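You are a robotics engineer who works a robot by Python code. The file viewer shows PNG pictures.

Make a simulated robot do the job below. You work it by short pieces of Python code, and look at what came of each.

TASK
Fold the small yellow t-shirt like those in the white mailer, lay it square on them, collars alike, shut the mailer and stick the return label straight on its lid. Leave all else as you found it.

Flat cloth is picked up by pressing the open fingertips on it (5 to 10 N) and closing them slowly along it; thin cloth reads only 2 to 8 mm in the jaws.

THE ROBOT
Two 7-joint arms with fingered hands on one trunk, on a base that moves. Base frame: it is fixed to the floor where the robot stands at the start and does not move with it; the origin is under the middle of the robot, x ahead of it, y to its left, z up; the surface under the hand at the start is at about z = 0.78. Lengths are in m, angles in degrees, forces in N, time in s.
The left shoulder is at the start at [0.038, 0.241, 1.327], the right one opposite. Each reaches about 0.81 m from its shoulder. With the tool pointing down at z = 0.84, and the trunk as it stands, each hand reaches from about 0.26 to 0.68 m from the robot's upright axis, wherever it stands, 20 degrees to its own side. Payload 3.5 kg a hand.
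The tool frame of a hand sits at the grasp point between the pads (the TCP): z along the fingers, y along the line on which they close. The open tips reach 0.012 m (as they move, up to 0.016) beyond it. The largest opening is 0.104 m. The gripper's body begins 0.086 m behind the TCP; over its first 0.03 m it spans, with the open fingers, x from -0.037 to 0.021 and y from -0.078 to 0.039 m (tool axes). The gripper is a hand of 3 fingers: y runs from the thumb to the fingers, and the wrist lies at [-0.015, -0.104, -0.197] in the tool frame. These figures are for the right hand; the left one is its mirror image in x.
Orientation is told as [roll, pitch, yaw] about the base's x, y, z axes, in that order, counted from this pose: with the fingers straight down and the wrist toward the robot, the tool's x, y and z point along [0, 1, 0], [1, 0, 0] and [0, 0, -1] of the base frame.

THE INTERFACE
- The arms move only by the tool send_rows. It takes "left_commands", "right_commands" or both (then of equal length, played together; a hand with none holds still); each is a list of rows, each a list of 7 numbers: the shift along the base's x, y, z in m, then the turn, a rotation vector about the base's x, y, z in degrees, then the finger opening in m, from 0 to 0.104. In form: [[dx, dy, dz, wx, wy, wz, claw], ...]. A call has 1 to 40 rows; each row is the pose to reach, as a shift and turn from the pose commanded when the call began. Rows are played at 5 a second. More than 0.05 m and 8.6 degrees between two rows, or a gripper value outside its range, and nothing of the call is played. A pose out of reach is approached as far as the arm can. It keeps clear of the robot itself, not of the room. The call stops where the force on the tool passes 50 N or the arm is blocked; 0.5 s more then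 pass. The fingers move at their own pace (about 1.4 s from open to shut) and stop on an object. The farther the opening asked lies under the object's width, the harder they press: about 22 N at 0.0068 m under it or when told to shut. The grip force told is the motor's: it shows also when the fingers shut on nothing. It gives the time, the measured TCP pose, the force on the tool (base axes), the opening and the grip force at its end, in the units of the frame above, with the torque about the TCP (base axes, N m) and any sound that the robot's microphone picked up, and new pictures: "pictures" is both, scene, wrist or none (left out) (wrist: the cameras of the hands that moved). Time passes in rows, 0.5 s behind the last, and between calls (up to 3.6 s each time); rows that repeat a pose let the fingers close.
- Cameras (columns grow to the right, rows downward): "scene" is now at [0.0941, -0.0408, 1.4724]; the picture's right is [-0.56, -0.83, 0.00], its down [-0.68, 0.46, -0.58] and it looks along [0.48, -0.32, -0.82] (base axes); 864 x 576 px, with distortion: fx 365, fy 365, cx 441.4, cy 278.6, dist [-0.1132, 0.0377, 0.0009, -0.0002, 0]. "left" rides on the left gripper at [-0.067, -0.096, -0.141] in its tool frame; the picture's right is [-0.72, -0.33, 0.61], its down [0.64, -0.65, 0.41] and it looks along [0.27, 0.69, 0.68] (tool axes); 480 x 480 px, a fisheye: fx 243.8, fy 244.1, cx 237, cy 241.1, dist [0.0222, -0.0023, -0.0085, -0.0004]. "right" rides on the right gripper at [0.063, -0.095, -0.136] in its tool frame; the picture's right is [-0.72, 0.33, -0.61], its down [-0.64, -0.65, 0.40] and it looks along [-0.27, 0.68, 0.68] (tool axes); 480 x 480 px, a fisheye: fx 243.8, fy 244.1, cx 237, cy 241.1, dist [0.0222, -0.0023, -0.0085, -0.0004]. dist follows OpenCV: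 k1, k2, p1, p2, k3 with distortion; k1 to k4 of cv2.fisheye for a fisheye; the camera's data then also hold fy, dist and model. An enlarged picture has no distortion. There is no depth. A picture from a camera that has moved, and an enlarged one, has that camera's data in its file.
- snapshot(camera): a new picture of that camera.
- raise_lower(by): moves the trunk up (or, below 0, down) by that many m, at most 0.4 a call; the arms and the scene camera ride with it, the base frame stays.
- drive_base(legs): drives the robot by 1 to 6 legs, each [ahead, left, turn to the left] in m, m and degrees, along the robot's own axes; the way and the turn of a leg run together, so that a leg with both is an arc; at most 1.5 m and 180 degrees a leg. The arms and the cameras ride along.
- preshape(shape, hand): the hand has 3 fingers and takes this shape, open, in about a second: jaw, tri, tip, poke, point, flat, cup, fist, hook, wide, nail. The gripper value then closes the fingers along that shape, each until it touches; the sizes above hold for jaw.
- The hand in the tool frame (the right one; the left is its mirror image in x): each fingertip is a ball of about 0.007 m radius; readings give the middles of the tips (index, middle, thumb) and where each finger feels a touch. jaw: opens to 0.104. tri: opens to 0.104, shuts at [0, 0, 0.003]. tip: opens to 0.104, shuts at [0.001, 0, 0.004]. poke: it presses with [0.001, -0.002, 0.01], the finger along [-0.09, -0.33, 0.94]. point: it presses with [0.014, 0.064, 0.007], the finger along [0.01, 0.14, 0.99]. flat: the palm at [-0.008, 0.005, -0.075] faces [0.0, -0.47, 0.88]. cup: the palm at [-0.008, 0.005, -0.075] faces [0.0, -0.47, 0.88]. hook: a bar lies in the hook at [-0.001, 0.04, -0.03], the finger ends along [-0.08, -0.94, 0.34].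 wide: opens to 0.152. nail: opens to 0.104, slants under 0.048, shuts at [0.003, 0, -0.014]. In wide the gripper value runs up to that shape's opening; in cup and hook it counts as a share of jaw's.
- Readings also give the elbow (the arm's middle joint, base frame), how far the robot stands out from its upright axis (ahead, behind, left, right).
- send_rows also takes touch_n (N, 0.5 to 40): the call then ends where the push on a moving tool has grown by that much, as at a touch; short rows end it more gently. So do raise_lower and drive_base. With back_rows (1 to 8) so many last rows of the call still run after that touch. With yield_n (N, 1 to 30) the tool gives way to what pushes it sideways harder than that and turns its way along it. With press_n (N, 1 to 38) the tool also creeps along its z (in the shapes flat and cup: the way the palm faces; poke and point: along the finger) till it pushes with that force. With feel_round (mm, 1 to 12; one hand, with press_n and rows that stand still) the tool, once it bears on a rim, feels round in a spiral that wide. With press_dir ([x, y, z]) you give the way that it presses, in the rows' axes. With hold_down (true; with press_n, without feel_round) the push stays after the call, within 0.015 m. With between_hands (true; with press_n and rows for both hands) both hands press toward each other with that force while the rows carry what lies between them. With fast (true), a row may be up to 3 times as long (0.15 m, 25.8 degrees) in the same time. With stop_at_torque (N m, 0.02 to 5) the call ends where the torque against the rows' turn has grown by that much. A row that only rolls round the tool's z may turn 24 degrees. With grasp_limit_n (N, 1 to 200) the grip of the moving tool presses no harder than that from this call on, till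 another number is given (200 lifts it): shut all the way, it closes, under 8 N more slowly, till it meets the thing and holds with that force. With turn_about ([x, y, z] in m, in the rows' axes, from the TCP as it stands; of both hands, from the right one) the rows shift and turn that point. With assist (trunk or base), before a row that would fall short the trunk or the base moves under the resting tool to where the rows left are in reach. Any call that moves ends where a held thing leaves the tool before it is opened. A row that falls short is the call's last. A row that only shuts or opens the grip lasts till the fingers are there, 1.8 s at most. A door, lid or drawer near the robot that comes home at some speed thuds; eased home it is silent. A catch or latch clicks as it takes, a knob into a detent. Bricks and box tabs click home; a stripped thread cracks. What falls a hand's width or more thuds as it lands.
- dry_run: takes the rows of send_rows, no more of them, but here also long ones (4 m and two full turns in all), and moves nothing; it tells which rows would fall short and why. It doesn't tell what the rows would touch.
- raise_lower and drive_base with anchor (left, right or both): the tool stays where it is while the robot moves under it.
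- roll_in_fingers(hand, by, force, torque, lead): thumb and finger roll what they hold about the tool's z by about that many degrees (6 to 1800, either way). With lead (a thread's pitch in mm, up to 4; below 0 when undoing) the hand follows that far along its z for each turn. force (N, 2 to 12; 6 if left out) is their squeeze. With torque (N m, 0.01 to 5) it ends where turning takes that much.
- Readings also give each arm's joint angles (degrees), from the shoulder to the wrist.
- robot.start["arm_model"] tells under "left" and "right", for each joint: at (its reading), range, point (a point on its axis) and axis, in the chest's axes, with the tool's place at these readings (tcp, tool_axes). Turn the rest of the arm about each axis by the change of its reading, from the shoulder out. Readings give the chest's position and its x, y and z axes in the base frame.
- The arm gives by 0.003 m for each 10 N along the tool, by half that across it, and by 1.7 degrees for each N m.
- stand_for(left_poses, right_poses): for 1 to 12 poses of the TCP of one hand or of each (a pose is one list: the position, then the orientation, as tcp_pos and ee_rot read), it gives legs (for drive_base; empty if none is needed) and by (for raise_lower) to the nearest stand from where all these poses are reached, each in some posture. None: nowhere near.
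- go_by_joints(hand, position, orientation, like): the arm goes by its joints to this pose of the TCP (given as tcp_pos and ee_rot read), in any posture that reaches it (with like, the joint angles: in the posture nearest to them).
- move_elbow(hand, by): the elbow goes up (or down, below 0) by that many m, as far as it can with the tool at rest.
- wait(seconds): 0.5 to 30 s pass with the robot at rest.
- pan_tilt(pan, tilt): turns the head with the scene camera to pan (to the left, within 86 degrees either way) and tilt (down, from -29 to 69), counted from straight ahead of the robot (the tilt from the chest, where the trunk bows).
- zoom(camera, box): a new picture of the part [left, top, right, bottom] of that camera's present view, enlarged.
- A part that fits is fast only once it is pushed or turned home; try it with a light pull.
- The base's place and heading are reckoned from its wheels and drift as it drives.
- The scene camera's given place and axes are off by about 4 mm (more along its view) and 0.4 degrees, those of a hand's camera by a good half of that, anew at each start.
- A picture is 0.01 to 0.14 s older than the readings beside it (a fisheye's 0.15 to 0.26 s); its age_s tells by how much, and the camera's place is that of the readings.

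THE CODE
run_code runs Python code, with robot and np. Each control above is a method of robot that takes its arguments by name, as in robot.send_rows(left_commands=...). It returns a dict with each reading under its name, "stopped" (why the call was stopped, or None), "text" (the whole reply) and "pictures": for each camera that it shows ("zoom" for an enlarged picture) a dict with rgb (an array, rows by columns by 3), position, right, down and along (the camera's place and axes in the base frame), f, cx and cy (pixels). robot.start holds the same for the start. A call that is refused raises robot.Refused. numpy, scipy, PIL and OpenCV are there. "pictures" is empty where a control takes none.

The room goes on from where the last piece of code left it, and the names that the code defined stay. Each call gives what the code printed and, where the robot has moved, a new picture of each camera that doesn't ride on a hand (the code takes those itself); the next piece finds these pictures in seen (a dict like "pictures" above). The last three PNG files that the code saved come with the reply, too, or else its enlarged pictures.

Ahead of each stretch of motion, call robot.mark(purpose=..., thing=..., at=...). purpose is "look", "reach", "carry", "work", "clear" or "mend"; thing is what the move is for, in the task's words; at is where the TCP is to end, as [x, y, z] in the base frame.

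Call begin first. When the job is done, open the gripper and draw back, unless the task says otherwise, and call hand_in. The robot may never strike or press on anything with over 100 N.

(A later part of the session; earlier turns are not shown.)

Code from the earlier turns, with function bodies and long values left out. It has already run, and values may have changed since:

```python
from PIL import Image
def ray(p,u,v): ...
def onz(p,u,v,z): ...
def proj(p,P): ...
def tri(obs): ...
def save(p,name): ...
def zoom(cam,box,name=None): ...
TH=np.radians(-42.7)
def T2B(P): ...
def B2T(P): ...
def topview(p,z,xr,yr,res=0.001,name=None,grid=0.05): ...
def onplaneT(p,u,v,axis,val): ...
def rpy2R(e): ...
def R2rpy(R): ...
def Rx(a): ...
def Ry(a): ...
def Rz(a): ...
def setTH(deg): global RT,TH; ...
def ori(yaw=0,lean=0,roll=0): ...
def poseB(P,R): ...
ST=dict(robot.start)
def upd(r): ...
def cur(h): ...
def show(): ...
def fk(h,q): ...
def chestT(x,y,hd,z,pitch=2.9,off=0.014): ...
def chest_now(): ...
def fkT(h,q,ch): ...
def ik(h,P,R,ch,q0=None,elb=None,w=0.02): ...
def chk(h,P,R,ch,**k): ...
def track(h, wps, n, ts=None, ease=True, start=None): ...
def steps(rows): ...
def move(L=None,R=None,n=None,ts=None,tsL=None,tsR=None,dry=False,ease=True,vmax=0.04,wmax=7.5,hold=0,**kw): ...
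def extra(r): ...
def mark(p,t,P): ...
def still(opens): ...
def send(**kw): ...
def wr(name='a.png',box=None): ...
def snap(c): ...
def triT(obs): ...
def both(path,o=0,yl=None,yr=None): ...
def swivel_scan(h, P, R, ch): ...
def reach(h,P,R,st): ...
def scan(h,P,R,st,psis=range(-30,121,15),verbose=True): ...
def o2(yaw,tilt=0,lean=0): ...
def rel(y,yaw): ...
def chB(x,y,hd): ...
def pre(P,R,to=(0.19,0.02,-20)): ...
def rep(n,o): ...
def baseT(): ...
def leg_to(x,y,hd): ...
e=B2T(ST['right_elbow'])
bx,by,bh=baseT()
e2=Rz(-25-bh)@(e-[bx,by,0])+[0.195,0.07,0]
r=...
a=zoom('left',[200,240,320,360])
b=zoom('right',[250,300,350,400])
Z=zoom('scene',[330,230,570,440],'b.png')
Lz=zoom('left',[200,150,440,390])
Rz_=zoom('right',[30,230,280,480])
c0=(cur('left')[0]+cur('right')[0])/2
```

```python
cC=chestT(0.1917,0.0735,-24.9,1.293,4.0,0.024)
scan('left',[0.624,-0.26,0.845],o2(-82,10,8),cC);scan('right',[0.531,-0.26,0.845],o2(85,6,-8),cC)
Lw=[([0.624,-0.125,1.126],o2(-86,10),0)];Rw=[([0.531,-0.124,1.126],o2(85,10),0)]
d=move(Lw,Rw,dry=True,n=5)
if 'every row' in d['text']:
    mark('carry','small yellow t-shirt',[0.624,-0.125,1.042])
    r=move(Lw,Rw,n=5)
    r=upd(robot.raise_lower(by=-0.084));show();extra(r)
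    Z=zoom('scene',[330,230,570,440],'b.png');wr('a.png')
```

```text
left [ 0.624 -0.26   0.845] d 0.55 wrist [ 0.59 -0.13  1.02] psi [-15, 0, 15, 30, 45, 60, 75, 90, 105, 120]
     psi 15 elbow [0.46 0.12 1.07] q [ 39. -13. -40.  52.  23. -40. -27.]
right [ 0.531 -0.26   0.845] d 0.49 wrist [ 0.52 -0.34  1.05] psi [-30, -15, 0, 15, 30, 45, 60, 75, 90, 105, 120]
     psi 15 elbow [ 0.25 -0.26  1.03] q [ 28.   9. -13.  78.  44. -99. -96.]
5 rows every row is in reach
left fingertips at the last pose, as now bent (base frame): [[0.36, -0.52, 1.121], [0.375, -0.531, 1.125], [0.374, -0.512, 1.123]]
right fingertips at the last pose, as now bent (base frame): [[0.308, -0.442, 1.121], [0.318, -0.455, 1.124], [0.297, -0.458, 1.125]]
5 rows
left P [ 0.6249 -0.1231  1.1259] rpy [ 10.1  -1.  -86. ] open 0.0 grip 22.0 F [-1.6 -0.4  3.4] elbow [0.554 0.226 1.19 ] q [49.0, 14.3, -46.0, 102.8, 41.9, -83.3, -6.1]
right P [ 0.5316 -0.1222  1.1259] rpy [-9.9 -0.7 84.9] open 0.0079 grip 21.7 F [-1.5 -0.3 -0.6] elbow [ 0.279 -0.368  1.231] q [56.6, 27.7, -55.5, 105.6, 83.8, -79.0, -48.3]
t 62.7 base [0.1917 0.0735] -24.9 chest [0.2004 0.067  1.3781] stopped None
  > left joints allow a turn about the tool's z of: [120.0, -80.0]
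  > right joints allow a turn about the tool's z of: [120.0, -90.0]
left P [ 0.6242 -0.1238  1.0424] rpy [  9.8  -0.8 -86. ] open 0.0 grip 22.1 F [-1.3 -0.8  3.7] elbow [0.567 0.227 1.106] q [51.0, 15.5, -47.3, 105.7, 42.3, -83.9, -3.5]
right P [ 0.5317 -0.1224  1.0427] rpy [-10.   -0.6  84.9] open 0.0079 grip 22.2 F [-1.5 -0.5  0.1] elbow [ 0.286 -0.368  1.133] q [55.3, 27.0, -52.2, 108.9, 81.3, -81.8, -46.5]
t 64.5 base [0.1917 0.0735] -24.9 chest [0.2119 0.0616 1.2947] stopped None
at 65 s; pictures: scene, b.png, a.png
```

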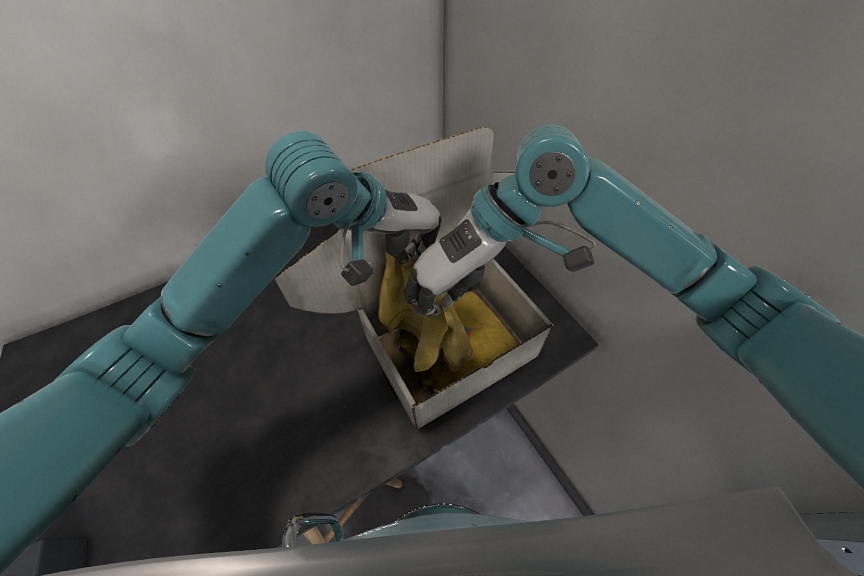

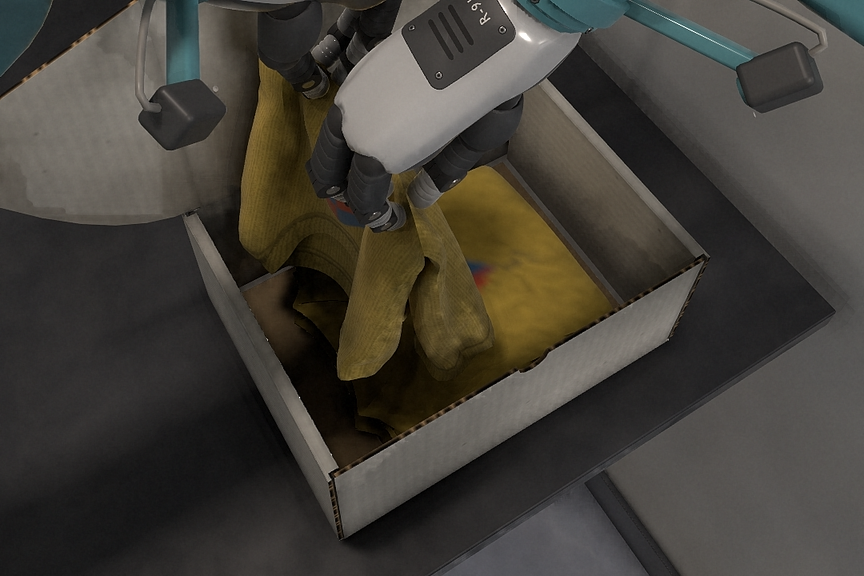

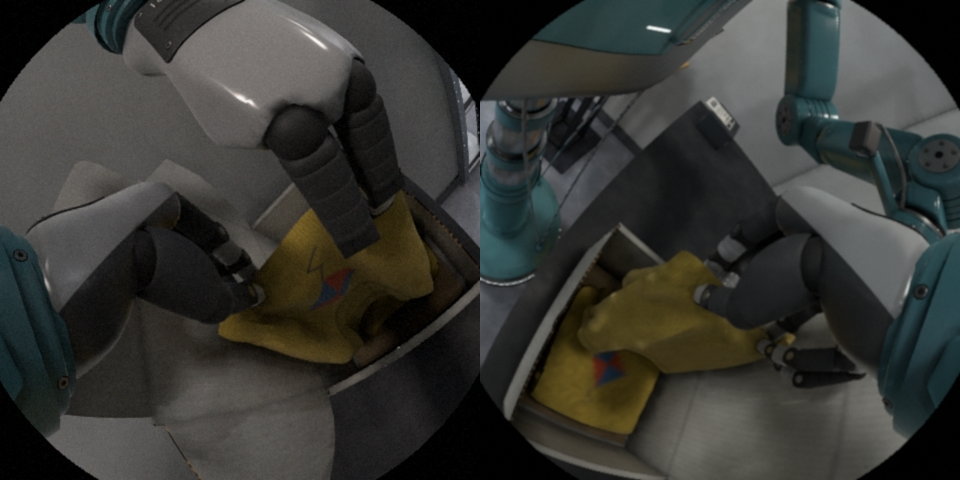

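```python
mark('carry','small yellow t-shirt',[0.625,-0.26,0.85])
r=upd(robot.move_elbow(hand='right',by=-0.055));show();extra(r)
def pair(path):
    return ([([0.625,y,z],o2(-85,10,l*0.7),0) for y,z,l in path],[([0.532,y,z],o2(85,10-l*0.4,-l),0) for y,z,l in path])
p1=[(-0.090,1.034,0),(-0.096,1.021,0),(-0.122,1.006,0),(-0.155,0.968,2),(-0.18,0.937,4)]
p2=[(-0.205,0.906,7),(-0.24,0.867,10),(-0.26,0.85,12)]
move(*pair(p1+p2),dry=True,n=24)
d=move(*pair(p1),dry=True,n=14)
if 'every row' in d['text']:
    r=move(*pair(p1),n=14)
    Z=zoom('scene',[330,230,570,440],'b.png');wr('a.png')
```

```text
left P [ 0.6243 -0.1234  1.0419] rpy [  9.7  -0.7 -86. ] open 0.0 grip 22.3 F [-1.2 -0.3  3.5] elbow [0.567 0.227 1.106] q [51.1, 15.5, -47.3, 105.8, 42.3, -84.1, -3.4]
right P [ 0.5318 -0.1224  1.0416] rpy [-9.9 -0.8 84.9] open 0.0079 grip 21.6 F [-1.1 -0.3 -0.3] elbow [ 0.287 -0.312  1.081] q [43.8, 15.8, -35.5, 108.8, 70.7, -97.9, -50.6]
t 66.4 base [0.1917 0.0735] -24.9 chest [0.2124 0.0616 1.294 ] stopped None
24 rows every row is in reach
left fingertips at the last pose, as now bent (base frame): [[0.267, -0.62, 0.846], [0.282, -0.63, 0.85], [0.28, -0.613, 0.846]]
right fingertips at the last pose, as now bent (base frame): [[0.212, -0.543, 0.844], [0.223, -0.556, 0.845], [0.202, -0.558, 0.851]]
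14 rows every row is in reach
left fingertips at the last pose, as now bent (base frame): [[0.322, -0.562, 0.932], [0.337, -0.572, 0.937], [0.335, -0.554, 0.933]]
right fingertips at the last pose, as now bent (base frame): [[0.268, -0.484, 0.932], [0.278, -0.498, 0.934], [0.258, -0.5, 0.937]]
14 rows
left P [ 0.6248 -0.1806  0.9372] rpy [ 10.2  -3.7 -85.4] open 0.0 grip 22.5 F [-1.6 -0.8  4.3] elbow [0.531 0.202 1.074] q [44.2, 8.5, -53.3, 88.0, 32.4, -64.1, -8.0]
right P [ 0.5321 -0.18    0.9376] rpy [-8.4  3.  84.7] open 0.0079 grip 22.2 F [-2.4 -0.5 -1.2] elbow [ 0.245 -0.328  1.066] q [37.3, 22.3, -38.1, 97.8, 67.4, -89.3, -67.0]
t 70.1 base [0.1917 0.0735] -24.9 chest [0.2125 0.0614 1.294 ] stopped None
  > left joints allow a turn about the tool's z of: [80.0, -60.0]
  > right joints allow a turn about the tool's z of: [110.0, -90.0]
at 71 s; pictures: scene, b.png, a.png
```

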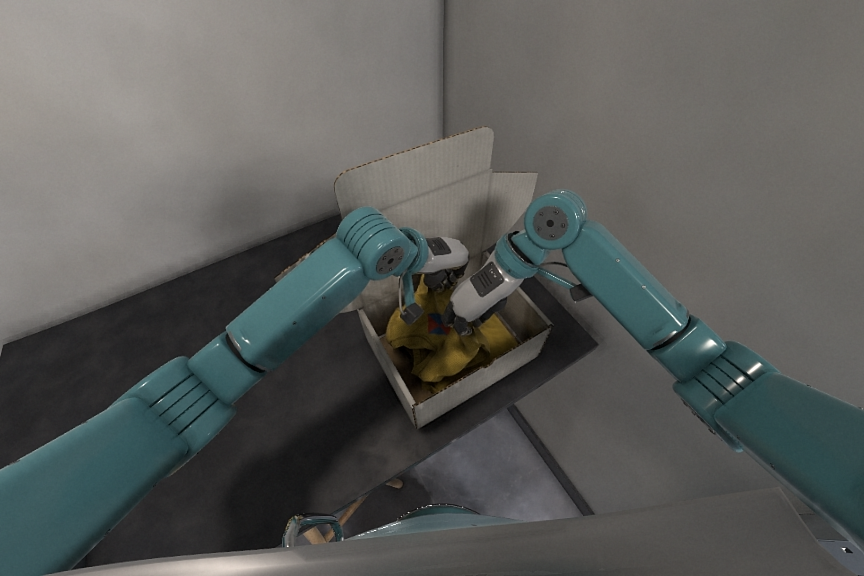

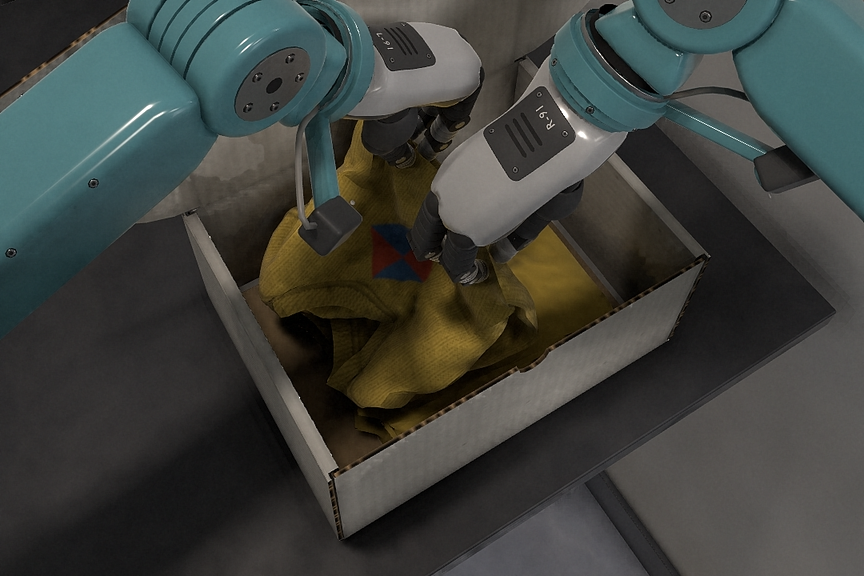

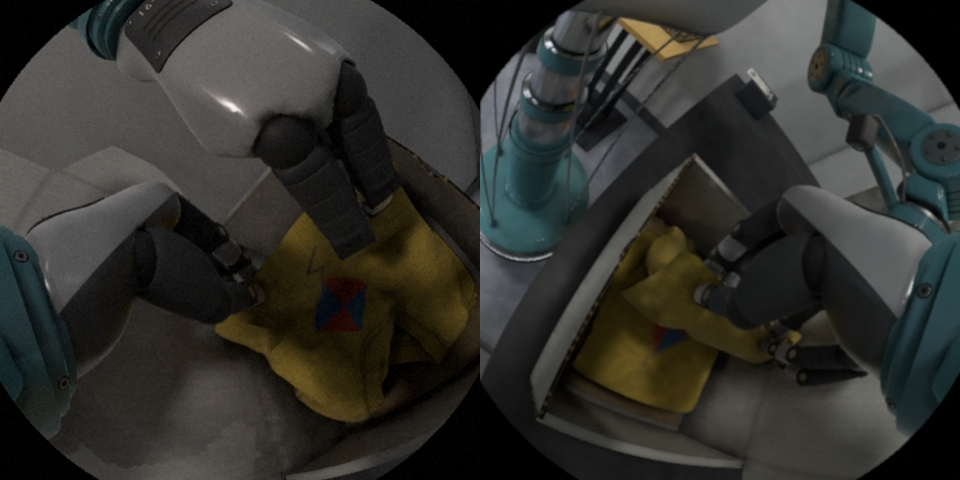

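```python
p2=[(-0.21,0.908,7),(-0.243,0.872,10),(-0.262,0.853,12)]
d=move(*pair(p2),dry=True,n=9)
if 'every row' in d['text']:
    r=move(*pair(p2),n=9)
    Z=zoom('scene',[350,260,560,430],'b.png');wr('a.png');wr('c.png',[40,190,320,470])
```

```text
9 rows every row is in reach
left fingertips at the last pose, as now bent (base frame): [[0.266, -0.621, 0.849], [0.281, -0.632, 0.853], [0.279, -0.614, 0.848]]
right fingertips at the last pose, as now bent (base frame): [[0.211, -0.544, 0.846], [0.221, -0.558, 0.848], [0.2, -0.558, 0.853]]
9 rows
left P [ 0.6254 -0.2612  0.8537] rpy [ 10.2  -9.4 -86.7] open 0.0 grip 21.4 F [-1.3  0.1  5.2] elbow [0.511 0.131 1.091] q [48.9, -4.6, -63.6, 52.6, 38.4, -34.8, -14.4]
right P [ 0.5316 -0.2617  0.8532] rpy [-5.2 11.5 84. ] open 0.0073 grip 21.6 F [-1.9 -0.   1. ] elbow [ 0.242 -0.336  1.071] q [38.1, 24.2, -41.1, 80.1, 62.9, -84.2, -80.4]
t 76.7 base [0.1917 0.0735] -24.9 chest [0.2122 0.0616 1.2944] stopped None
  > left joints allow a turn about the tool's z of: [30.0, -30.0]
  > right joints allow a turn about the tool's z of: [110.0, -80.0]
at 77 s; pictures: scene, b.png, a.png, c.png
```

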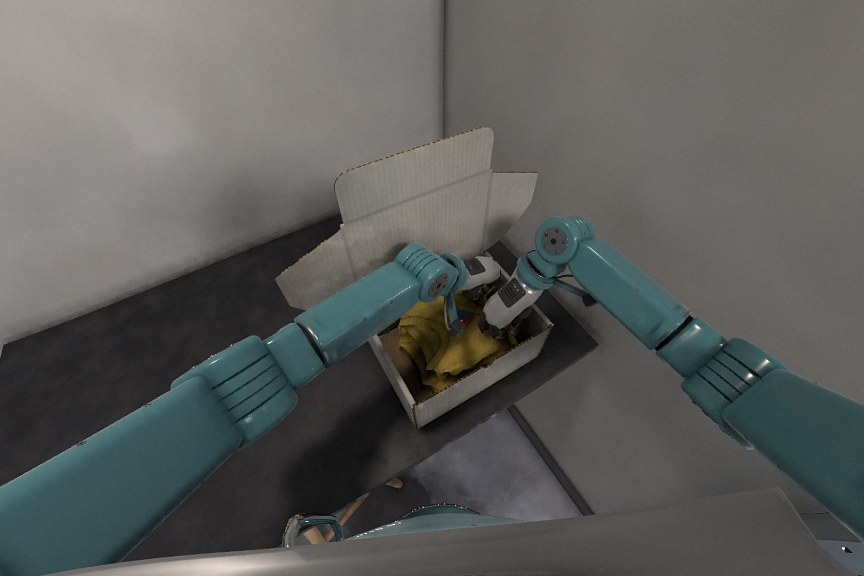

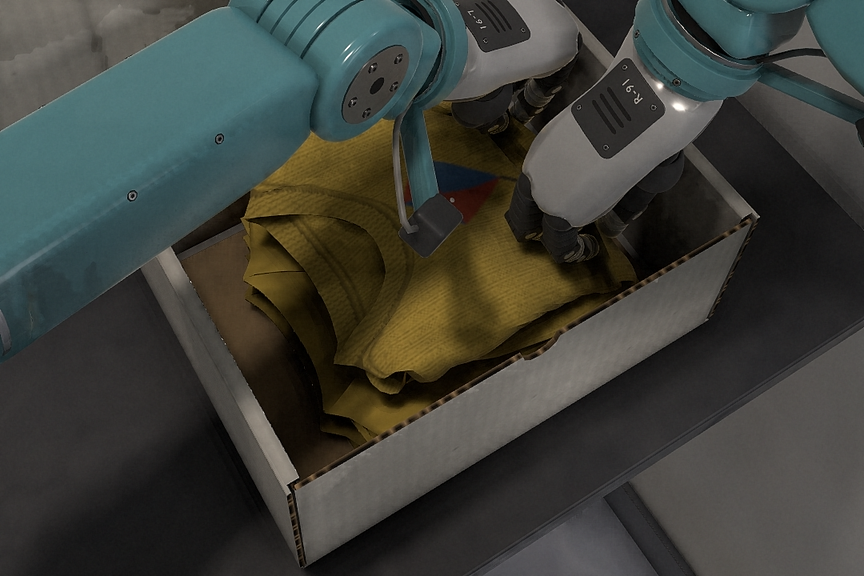

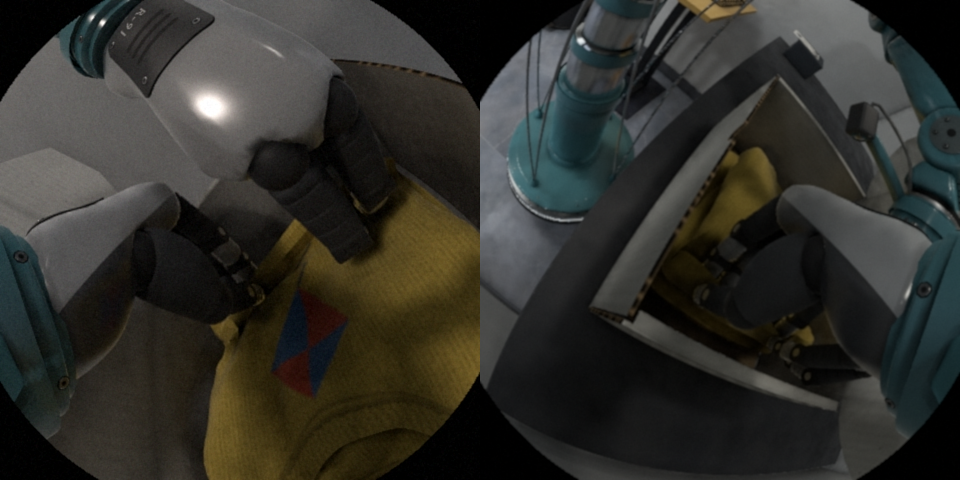

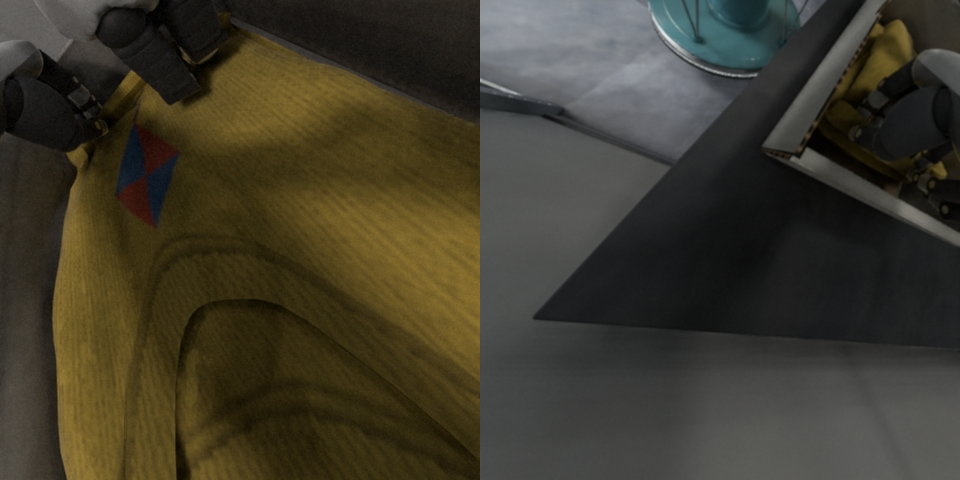

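```python
Lp=snap('left');Rp=snap('right')
print('kite mid',triT([(Z,497,180),(Lp,298,290)]))
for z in(0.83,0.84,0.85,0.86): print(z,'far tip',onplaneT(Z,244,220,2,z),'near tip',onplaneT(Z,333,362,2,z),'shoulder',onplaneT(Z,385,392,2,z))
print('pile tips',onplaneT(Z,245,282,2,0.813),onplaneT(Z,323,410,2,0.813))
Lz=zoom('left',[250,370,470,480],'a.png')
Rz_=zoom('right',[150,130,350,380],'b.png')
topview(Z,0.845,(0.45,0.70),(-0.34,-0.02),0.0005,'c.png',0.02)
```

```text
kite mid (array([ 0.5841, -0.2275,  0.8572]), array([0.0016, 0.0016]))
0.83 far tip [ 0.6475 -0.0953  0.83  ] near tip [ 0.5436 -0.0978  0.83  ] shoulder [ 0.5148 -0.1135  0.83  ]
0.84 far tip [ 0.6417 -0.0935  0.84  ] near tip [ 0.5395 -0.0959  0.84  ] shoulder [ 0.5112 -0.1114  0.84  ]
0.85 far tip [ 0.6359 -0.0917  0.85  ] near tip [ 0.5354 -0.094   0.85  ] shoulder [ 0.5075 -0.1093  0.85  ]
0.86 far tip [ 0.6301 -0.0898  0.86  ] near tip [ 0.5313 -0.0922  0.86  ] shoulder [ 0.5039 -0.1071  0.86  ]
pile tips [ 0.6197 -0.0806  0.813 ] [ 0.5291 -0.083   0.813 ]
at 77 s; pictures: a.png, b.png, c.png
```

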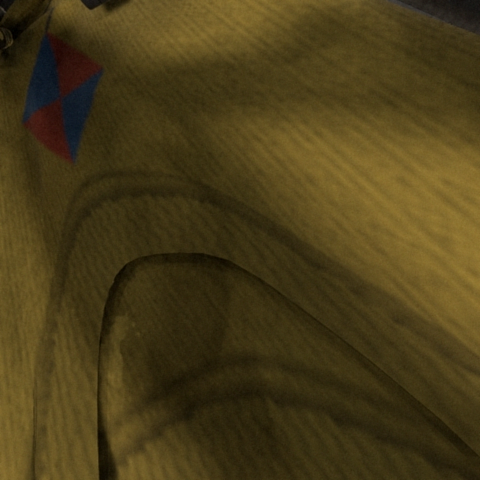

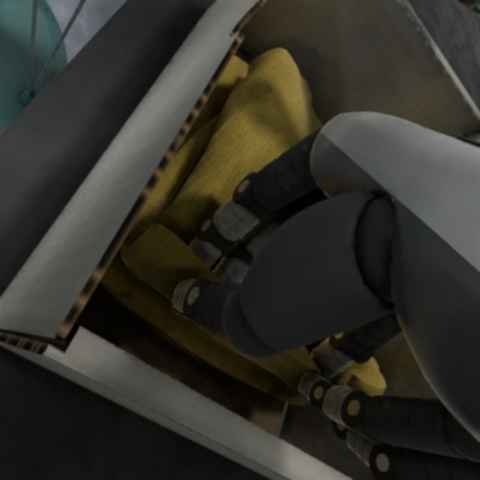

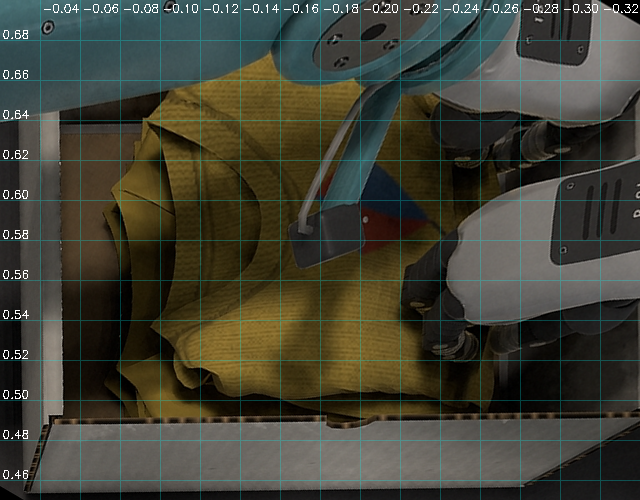

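```python
PLc,RLc=cur('left');PRc,RRc=cur('right')
Lw=[(PLc+[-0.002,0,-0.002],RLc,0.012),(PLc+[-0.002,0.001,0.0],RLc,0.024),(PLc+[-0.002,0.006,0.04],RLc,0.026),([0.615,-0.20,0.98],o2(-90,10),0.03),([0.61,0.0,1.10],o2(-115,5),0.03)]
Rw=[(PRc+[-0.002,0,-0.002],RRc,0.016),(PRc+[-0.002,0.001,0.0],RRc,0.024),(PRc+[-0.002,0.006,0.04],RRc,0.026),([0.525,-0.25,0.98],o2(72,8,-8),0.03),([0.56,-0.30,1.08],o2(15,5),0.03)]
ts=[0.09,0.18,0.32,0.56,1]
d=move(Lw,Rw,dry=True,n=24,ts=ts,ease=False)
if 'every row' in d['text']:
    mark('clear','small yellow t-shirt',[0.61,0.0,1.10])
    r=move(Lw,Rw,n=24,ts=ts,ease=False)
    Z=zoom('scene',[350,260,560,430],'b.png');wr('a.png')
    topview(Z,0.845,(0.45,0.70),(-0.34,-0.02),0.0005,'c.png',0.02)
```

```text
24 rows every row is in reach
left fingertips at the last pose, as now bent (base frame): [[0.435, -0.415, 1.094], [0.443, -0.433, 1.097], [0.45, -0.416, 1.096]]
right fingertips at the last pose, as now bent (base frame): [[0.213, -0.603, 1.076], [0.205, -0.618, 1.078], [0.196, -0.598, 1.077]]
24 rows
left P [ 0.6103 -0.0005  1.0989] rpy [   4.6    2.2 -115.2] open 0.0287 grip 0.1 F [-1.9 -0.9  5.3] elbow [0.612 0.346 1.201] q [67.3, 42.7, -54.7, 113.4, 90.0, -79.3, -27.9]
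right P [ 0.5603 -0.3009  1.0792] rpy [-1.  -4.7 14.9] open 0.0271 grip 0.1 F [-0.2 -0.6 -0.2] elbow [ 0.234 -0.36   1.087] q [39.1, 27.3, -16.5, 113.6, 49.3, -92.8, -4.0]
t 82.7 base [0.1917 0.0735] -24.9 chest [0.2125 0.0611 1.2943] stopped None
  > left joints allow a turn about the tool's z of: [160.0, -170.0]
  > right joints allow a turn about the tool's z of: [60.0, -180.0]
at 83 s; pictures: scene, b.png, a.png, c.png
```

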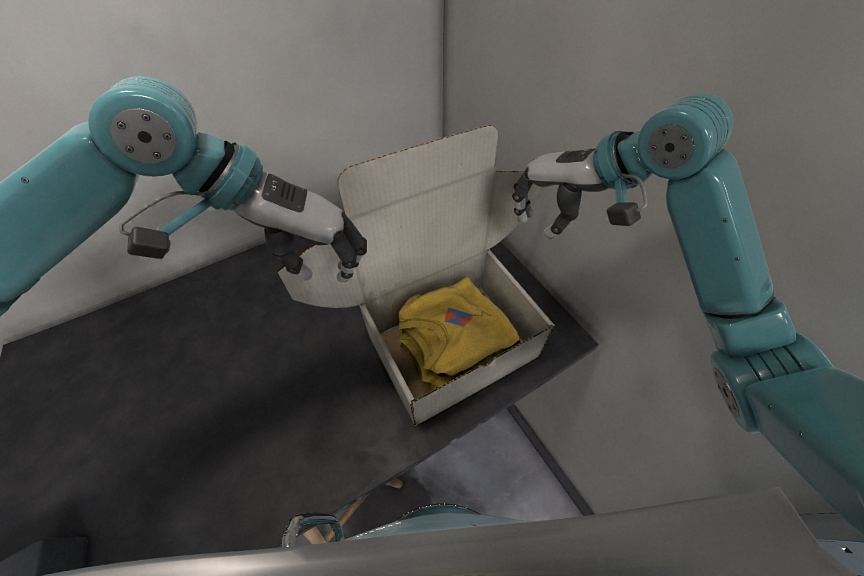

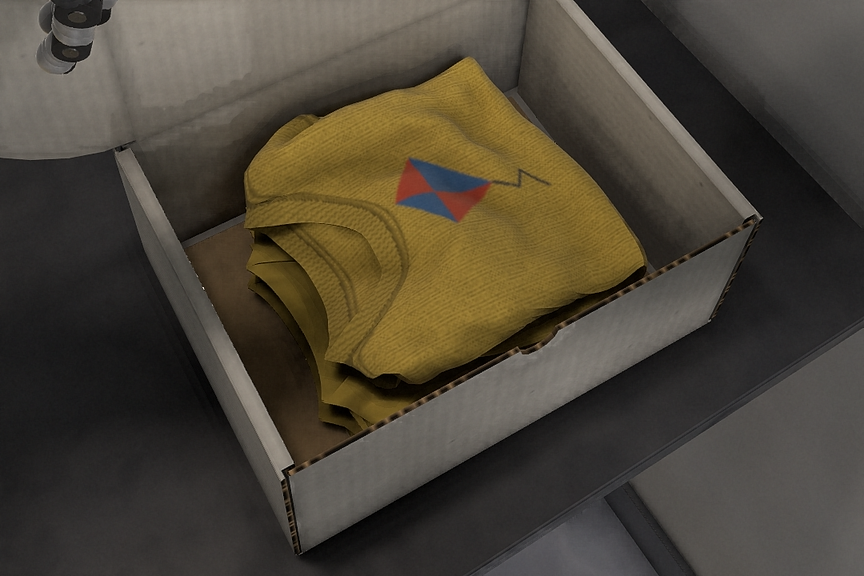

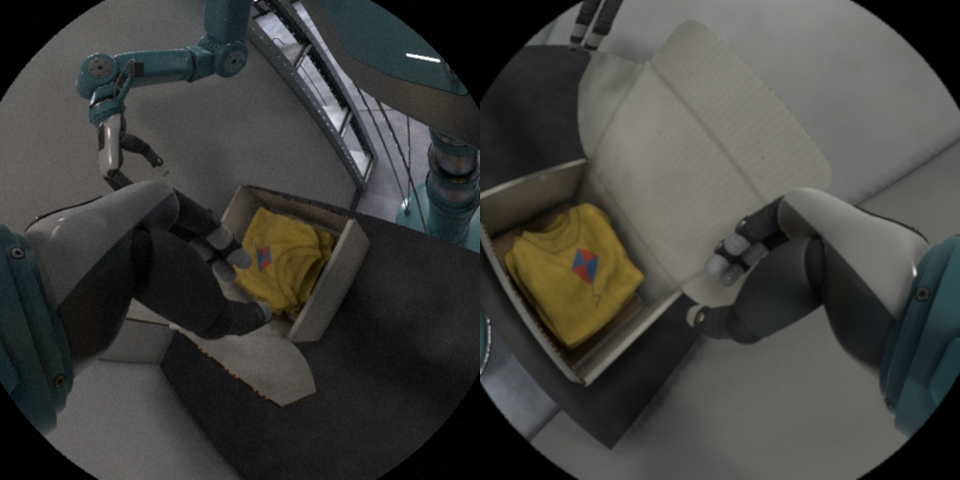

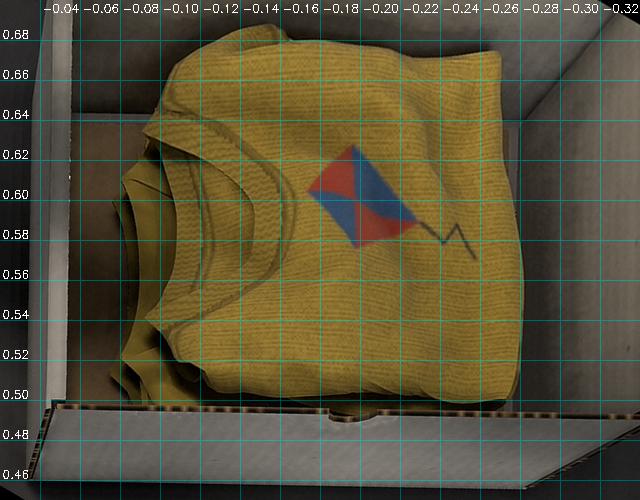

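```python
Rz_=zoom('right',[10,170,200,360],'a.png');Lz=zoom('left',[215,180,375,345],'b.png')
for n,(u,v) in dict(FLtop=(284,469),FRtop=(762,217),BLtop=(116,150),FLbot=(299,555),FRbot=(711,321)).items(): print(n,onplaneT(Z,u,v,2,0.778 if 'bot' in n else 0.897))
ZL1=zoom('scene',[265,110,565,330],'c.png')
```

```text
FLtop [ 0.4821 -0.0416  0.897 ]
FRtop [ 0.4737 -0.3181  0.897 ]
BLtop [ 0.6833 -0.0429  0.897 ]
FLbot [ 0.4785 -0.0399  0.778 ]
FRbot [ 0.4734 -0.3162  0.778 ]
at 83 s; pictures: a.png, b.png, c.png
```

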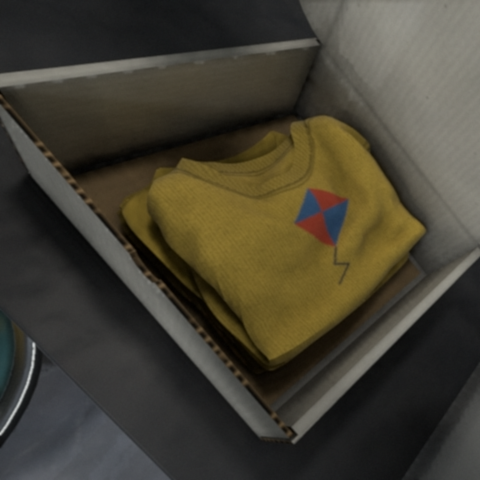

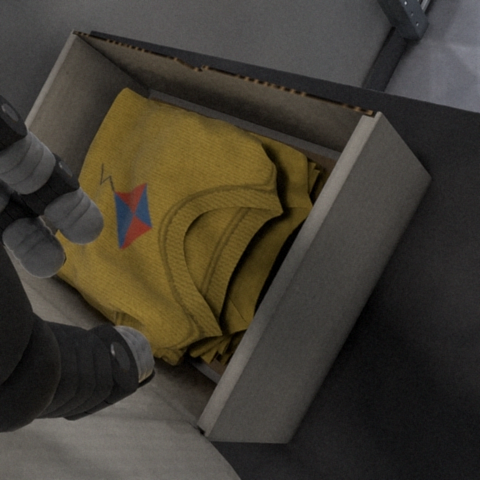

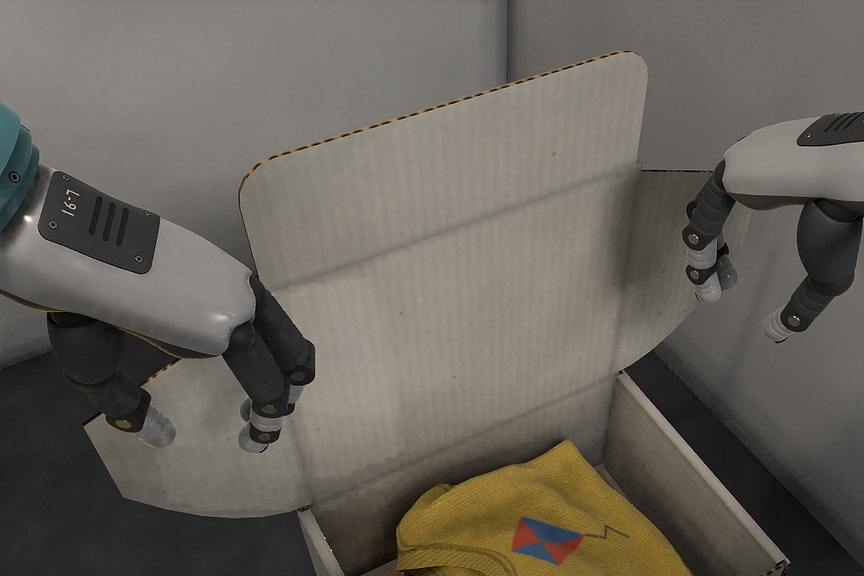

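```python
print('near tip',triT([(Z,325,359),(Rz_,181,158),(Lz,283,211)]))
print('far tip',triT([(Z,244,226),(Rz_,291,124),(Lz,222,336)]))
print('far fold corner',triT([(Z,470,57),(Rz_,426,231)]))
print('near fold corner',triT([(Z,645,268),(Rz_,270,360),(Lz,126,88)]))
print('kite',triT([(Z,434,191),(Rz_,323,211),(Lz,134,213)]))
print('pile near tip',triT([(Z,322,399),(Lz,312,206)]))
print('pile far tip',triT([(Z,247,268),(Lz,247,328)]))
print('box FL',triT([(Z,284,469),(Lz,380,113)]),'FR',triT([(Z,762,217),(Lz,72,32),(Rz_,292,442)]),'BL',triT([(Z,116,150),(Lz,200,432),(Rz_,316,39)]))
Lp=snap('left');Rp=snap('right')
print('Ltip top',triT([(ZL1,83,426),(Lp,281,405),(Rp,113,53)]),'Ltip bot',triT([(ZL1,123,497),(Lp,316,391)]))
print('lid L corner',triT([(ZL1,256,279),(Rp,168,62)]))
for n,p in dict(lidR=(640,163),Rflap0=(642,170),Rflap1=(712,171),hingeR=(620,372),hingeL=(300,510),topR=(625,51),topL=(270,158)).items(): print(n,[onplaneT(ZL1,*p,0,x) for x in(0.678,0.688)])
RZl=zoom('right',[90,10,370,290],'a.png')
```

```text
near tip (array([ 0.5437, -0.0938,  0.8397]), array([0.0005, 0.0013, 0.0008]))
far tip (array([ 0.6391, -0.0931,  0.8363]), array([0.001 , 0.0008, 0.0002]))
far fold corner (array([ 0.6714, -0.267 ,  0.8494]), array([0.0006, 0.0006]))
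near fold corner (array([ 0.4977, -0.2689,  0.8543]), array([0.0024, 0.0015, 0.0013]))
kite (array([ 0.593 , -0.1924,  0.8609]), array([0.0011, 0.0018, 0.0011]))
pile near tip (array([ 0.5304, -0.0841,  0.8248]), array([0.0001, 0.0001]))
pile far tip (array([ 0.6259, -0.0868,  0.8184]), array([0.002, 0.002]))
box FL (array([ 0.4796, -0.0394,  0.9011]), array([0.0021, 0.0021])) FR (array([ 0.4738, -0.3161,  0.9002]), array([0.0011, 0.0015, 0.0009])) BL (array([ 0.6823, -0.0443,  0.8993]), array([0.0018, 0.0014, 0.0006]))
Ltip top (array([0.6863, 0.0541, 1.0474]), array([0.0021, 0.0022, 0.0035])) Ltip bot (array([0.6849, 0.0548, 0.9834]), array([0.0002, 0.0002]))
lid L corner (array([ 0.6856, -0.0577,  1.1012]), array([0.0044, 0.0044]))
lidR [array([ 0.678 , -0.3094,  1.0963]), array([ 0.688 , -0.3178,  1.0873])]
Rflap0 [array([ 0.678 , -0.3118,  1.0902]), array([ 0.688 , -0.3203,  1.0811])]
Rflap1 [array([ 0.678 , -0.3733,  1.0675]), array([ 0.688 , -0.3834,  1.0577])]
hingeR [array([ 0.678 , -0.3184,  0.8967]), array([ 0.688 , -0.3271,  0.8825])]
hingeL [array([ 0.678 , -0.043 ,  0.9043]), array([ 0.688 , -0.0445,  0.8904])]
topR [array([ 0.678 , -0.2876,  1.1764]), array([ 0.688 , -0.2955,  1.1695])]
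topL [array([ 0.678 , -0.0792,  1.18  ]), array([ 0.688 , -0.0817,  1.1732])]
at 83 s; pictures: a.png
```

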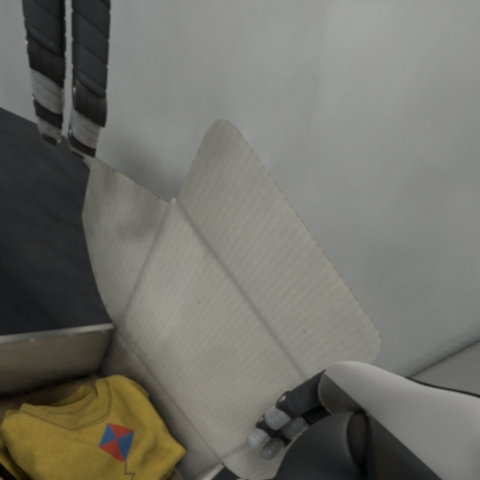

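```python
BOX={'o':np.array([0.6795,-0.182,0.899]),'yaw':-1.1}
def lidP(p,tau): return BOX['o']+Rz(BOX['yaw'])@Ry(-tau)@np.array(p,float)
def flapP(s,al,rho,d,tau,off=0):
    a=np.radians(al) # off>0: toward the flap's outer (back) face
    return lidP([-rho*np.sin(a)+off*np.cos(a),s*(0.128+rho*np.cos(a)+off*np.sin(a)),d],tau)
def lidR(yaw,tilt,lean=0): return Rz(BOX['yaw'])@Ry(-tilt)@ori(yaw,lean)
gl=flapP(1,0,0.07,0.138,-1.3);gr=flapP(-1,-2,0.07,0.138,-1.3);print(gl,gr)
Lw=[(gl+[-0.005,0,0.062],lidR(-150,0),0.032),(gl+[0,0,0.04],lidR(-155,0),0.032),(gl,lidR(-155,0),0.032)]
Rw=[(gr+[-0.008,0.003,0.062],lidR(-22,2),0.032),(gr+[0,0,0.04],lidR(-25,2),0.032),(gr,lidR(-25,2),0.032)]
d=move(Lw,Rw,dry=True,n=14,ts=[0.62,0.78,1])
ch=chest_now()
scan('right',gr,lidR(-25,2),ch)
for al,tau,yl,yr in[(100,0,-88,-72),(97,35,-88,-72)]:
    scan('left',flapP(1,al,0.07,0.138,tau),lidR(yl,tau),ch);scan('right',flapP(-1,al,0.07,0.138,tau),lidR(yr,max(tau,10)),ch)
```

```text
[0.6864 0.0159 1.037 ] [ 0.6813 -0.38    1.0369]
14 rows every row is in reach
left fingertips at the last pose, as now bent (base frame): [[0.491, -0.447, 1.033], [0.485, -0.463, 1.033], [0.531, -0.467, 1.034]]
right fingertips at the last pose, as now bent (base frame): [[0.247, -0.761, 1.034], [0.231, -0.767, 1.034], [0.226, -0.722, 1.034]]
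right [ 0.6813 -0.38    1.0369] d 0.49 wrist [ 0.57 -0.35  1.23] psi [-30, -15, 0, 15, 30, 45, 60, 75, 90, 105, 120]
     psi 15 elbow [ 0.33 -0.29  1.11] q [ 50.   7. -14.  78.   9. -84.  13.]
left [ 0.6128 -0.0649  1.037 ] d 0.38 wrist [0.63 0.04 1.23] psi [0, 15, 30, 45, 60, 75, 90, 105, 120]
     psi 15 elbow [0.5  0.21 1.05] q [  35.    5.  -21.  111.   41. -104.  -22.]
right [ 0.6084 -0.2965  1.037 ] d 0.41 wrist [ 0.53 -0.2   1.22] psi [-15, 0, 15, 30, 45, 60, 75, 90, 105, 120]
     psi 15 elbow [ 0.31 -0.23  1.06] q [  38.   -0.  -27.  102.  -22. -111.   64.]
left [ 0.5458 -0.0599  0.9722] d 0.29 wrist [0.44 0.05 1.14] psi [-30, -15, 0, 15, 30, 45, 60, 75, 90, 105, 120]
     psi 15 elbow [0.4  0.28 1.  ] q [ 10.  12. -47. 131.  -6. -81. -26.]
right [ 0.5412 -0.2988  0.9722] d 0.32 wrist [ 0.39 -0.2   1.11] psi [-30, -15, 0, 15, 30, 45, 60, 75, 90, 105]
     psi 15 elbow [ 0.14 -0.23  1.  ] q [  6.  13. -26. 124. -28. -79.  85.]
at 83 s; pictures: scene
```

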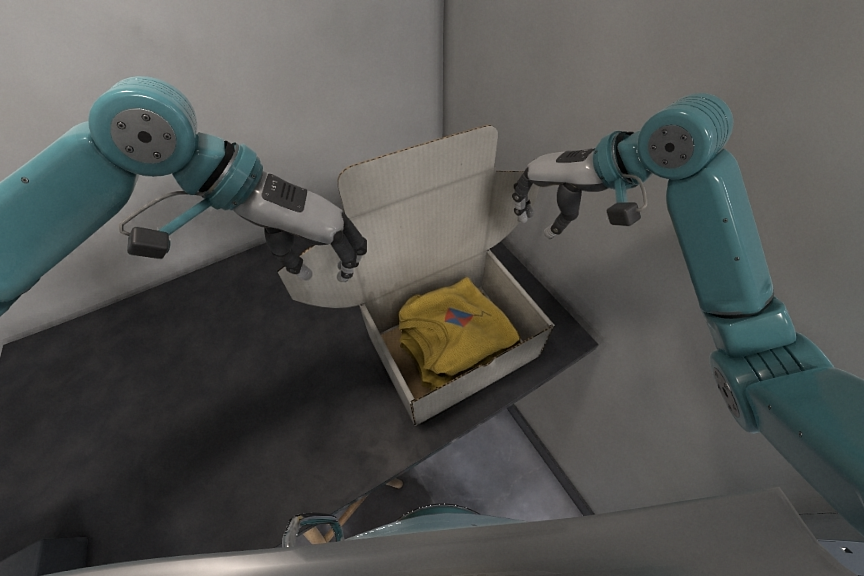

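```python
mark('reach','white mailer',gl)
r=move(Lw[:2],Rw[:2],n=11,ts=[0.8,1])
wr('a.png');wr('b.png',[130,190,330,390]);Z=zoom('scene',[265,110,565,330],'c.png')
```

```text
11 rows
left P [0.6858 0.0163 1.0772] rpy [  -0.2   -0.1 -155.6] open 0.0307 grip 0.1 F [-2.3 -0.6  7.1] elbow [0.626 0.265 1.214] q [74.3, 27.9, -57.1, 70.1, 103.5, -105.9, -85.9]
right P [ 0.6807 -0.3796  1.077 ] rpy [  0.4  -1.6 -26. ] open 0.0297 grip 0.1 F [0. 0. 0.] elbow [ 0.33  -0.33   1.138] q [57.2, 14.4, -24.8, 79.6, 18.8, -87.7, 21.6]
t 85.5 base [0.1917 0.0735] -24.9 chest [0.2124 0.0613 1.2943] stopped None
  > left joints allow a turn about the tool's z of: [90.0, -240.0]
  > right joints allow a turn about the tool's z of: [80.0, -70.0]
at 85 s; pictures: scene, a.png, b.png, c.png
```

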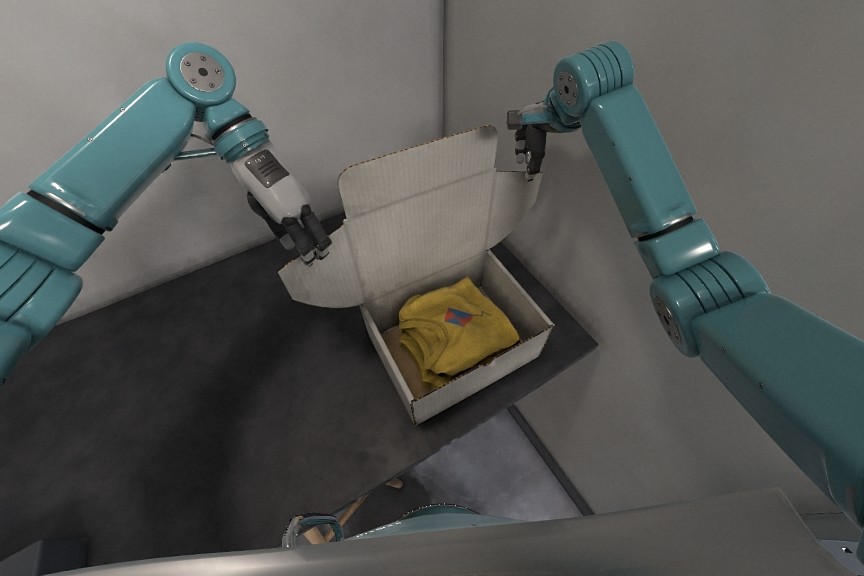

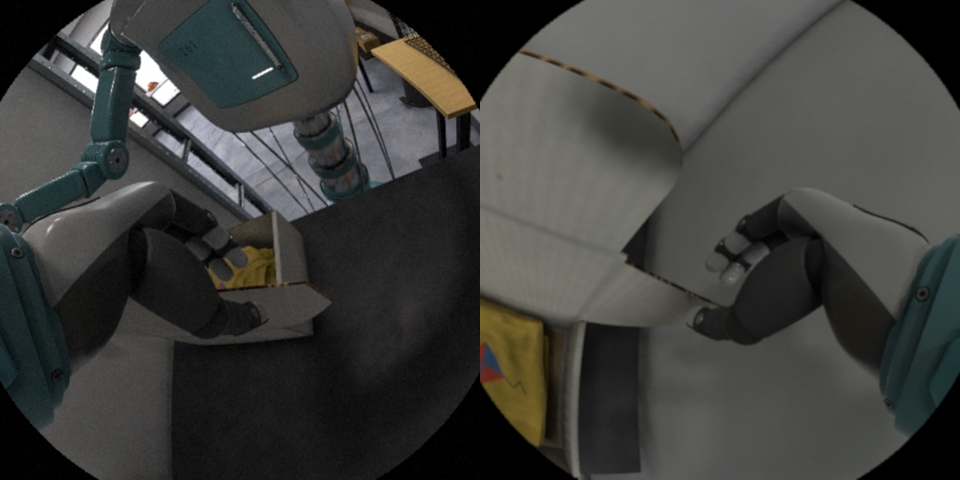

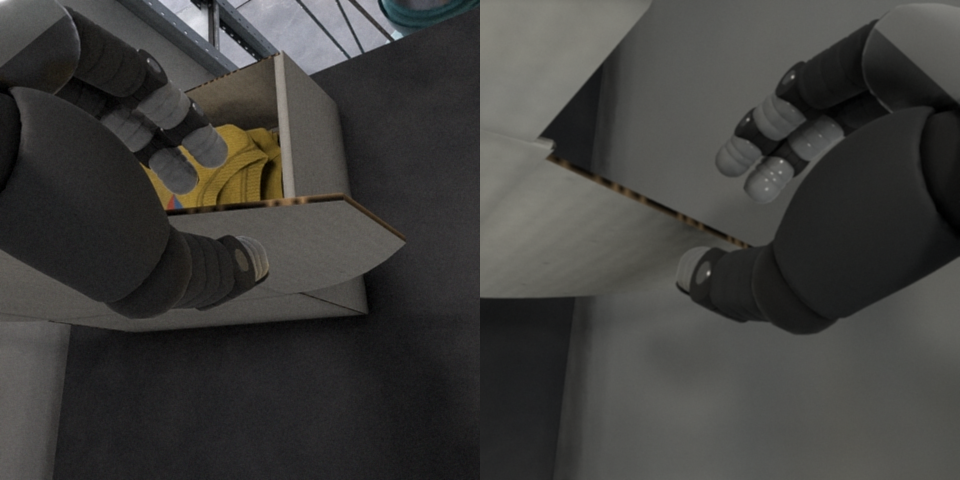

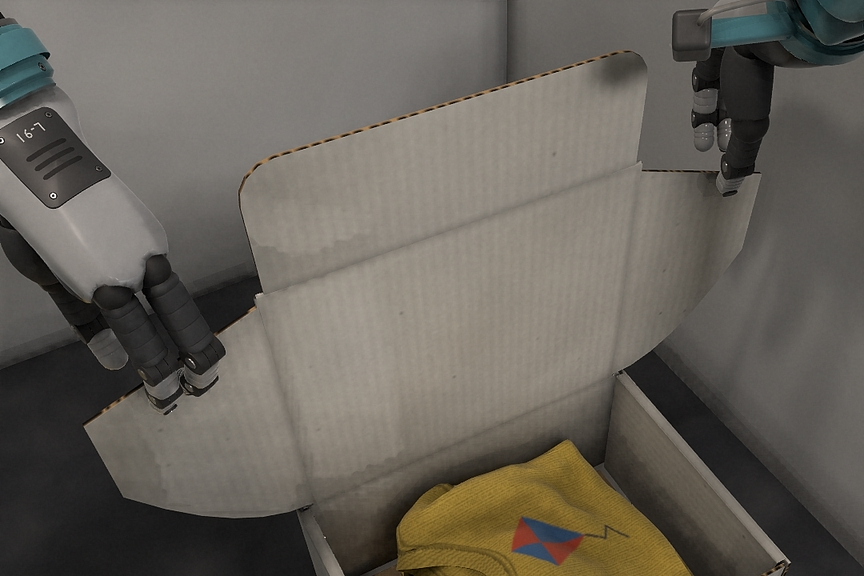

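```python
Rp=snap('right');Lp=snap('left')
print('R crease top',triT([(Z,642,170),(Rp,147,262)]),'lid corner',triT([(Z,640,163),(Rp,146,254)]),onplaneT(Rp,236,303,2,1.052),onplaneT(Z,760,173,2,1.043))
print('L tip',triT([(Z,83,426),(Lp,307,284)]))
def fold_wp(al,tau,yl,yr,ol,orr,rho=0.07,d=0.138,tr=None):
    offl=max(0,ol/2-0.002);offr=max(0,orr/2-0.002)
    return (flapP(1,al,rho,d,tau,-offl*min(1,al/60)),lidR(yl,max(tau,0)),ol),(flapP(-1,al,rho,d,tau,-offr*min(1,al/60)),lidR(yr,tr if tr is not None else max(tau,2+al*0.1)),orr)
W=[((gl+[0,0,0.004],lidR(-155,0),0.028),(gr+[0,0,0.004],lidR(-25,2),0.028)),
   fold_wp(1,-1,-155,-25,0.012,0.012),fold_wp(17,-0.5,-139,-41,0.011,0.011),fold_wp(34,0,-123,-56,0.011,0.011),fold_wp(50,0,-110,-67,0.011,0.011)]
Lw=[w[0] for w in W];Rw=[w[1] for w in W];ts=[0.25,0.42,0.61,0.8,1]
d=move(Lw,Rw,dry=True,n=16,ts=ts,ease=False)
if 'every row' in d['text']:
    mark('work','white mailer',Lw[-1][0])
    r=move(Lw,Rw,n=16,ts=ts,ease=False,grasp_limit_n=6)
    print(B2T(ST['left_torque']),B2T(ST['right_torque']))
    wr('a.png');Z=zoom('scene',[265,110,605,430],'c.png')
```

```text
R crease top (array([ 0.6762, -0.3096,  1.0922]), array([0.0003, 0.0003])) lid corner (array([ 0.6771, -0.3071,  1.098 ]), array([0.0009, 0.0009])) [ 0.68   -0.4004  1.052 ] [ 0.6839 -0.427   1.043 ]
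L tip (array([0.6871, 0.0551, 1.0493]), array([0., 0.]))
16 rows every row is in reach
left fingertips at the last pose, as now bent (base frame): [[0.426, -0.443, 1.033], [0.433, -0.459, 1.033], [0.471, -0.429, 1.034]]
right fingertips at the last pose, as now bent (base frame): [[0.207, -0.706, 1.034], [0.191, -0.7, 1.033], [0.219, -0.661, 1.033]]
16 rows
left P [ 0.6278 -0.0094  1.037 ] rpy [  -0.1    0.2 -111.3] open 0.0109 grip 1.5 F [-0.5  3.   5.1] elbow [0.602 0.344 1.174] q [61.0, 41.3, -57.2, 105.0, 88.1, -73.3, -32.5]
right P [ 0.6203 -0.353   1.0379] rpy [  6.7  -2.9 -68.6] open 0.0132 grip 4.2 F [ 2.1 -3.5  0.2] elbow [ 0.305 -0.294  1.083] q [44.8, 10.5, -28.5, 96.0, -7.7, -106.4, 63.8]
t 89.1 base [0.1917 0.0735] -24.9 chest [0.2126 0.0613 1.2941] stopped None
  > left_touch: [-, [0.0146, 0.0086, 0.0039], [-0.0036, -0.012, 0.0039]]
  > right_touch: [-, [-0.015, 0.0122, 0.0043], [0.0048, -0.0067, 0.0017]]
  > left joints allow a turn about the tool's z of: [150.0, -170.0]
  > right joints allow a turn about the tool's z of: [90.0, -170.0]
[ 0.2591 -0.3468  0.2   ] [0.1304 0.1095 0.05  ]
at 89 s; pictures: scene, a.png, c.png
```

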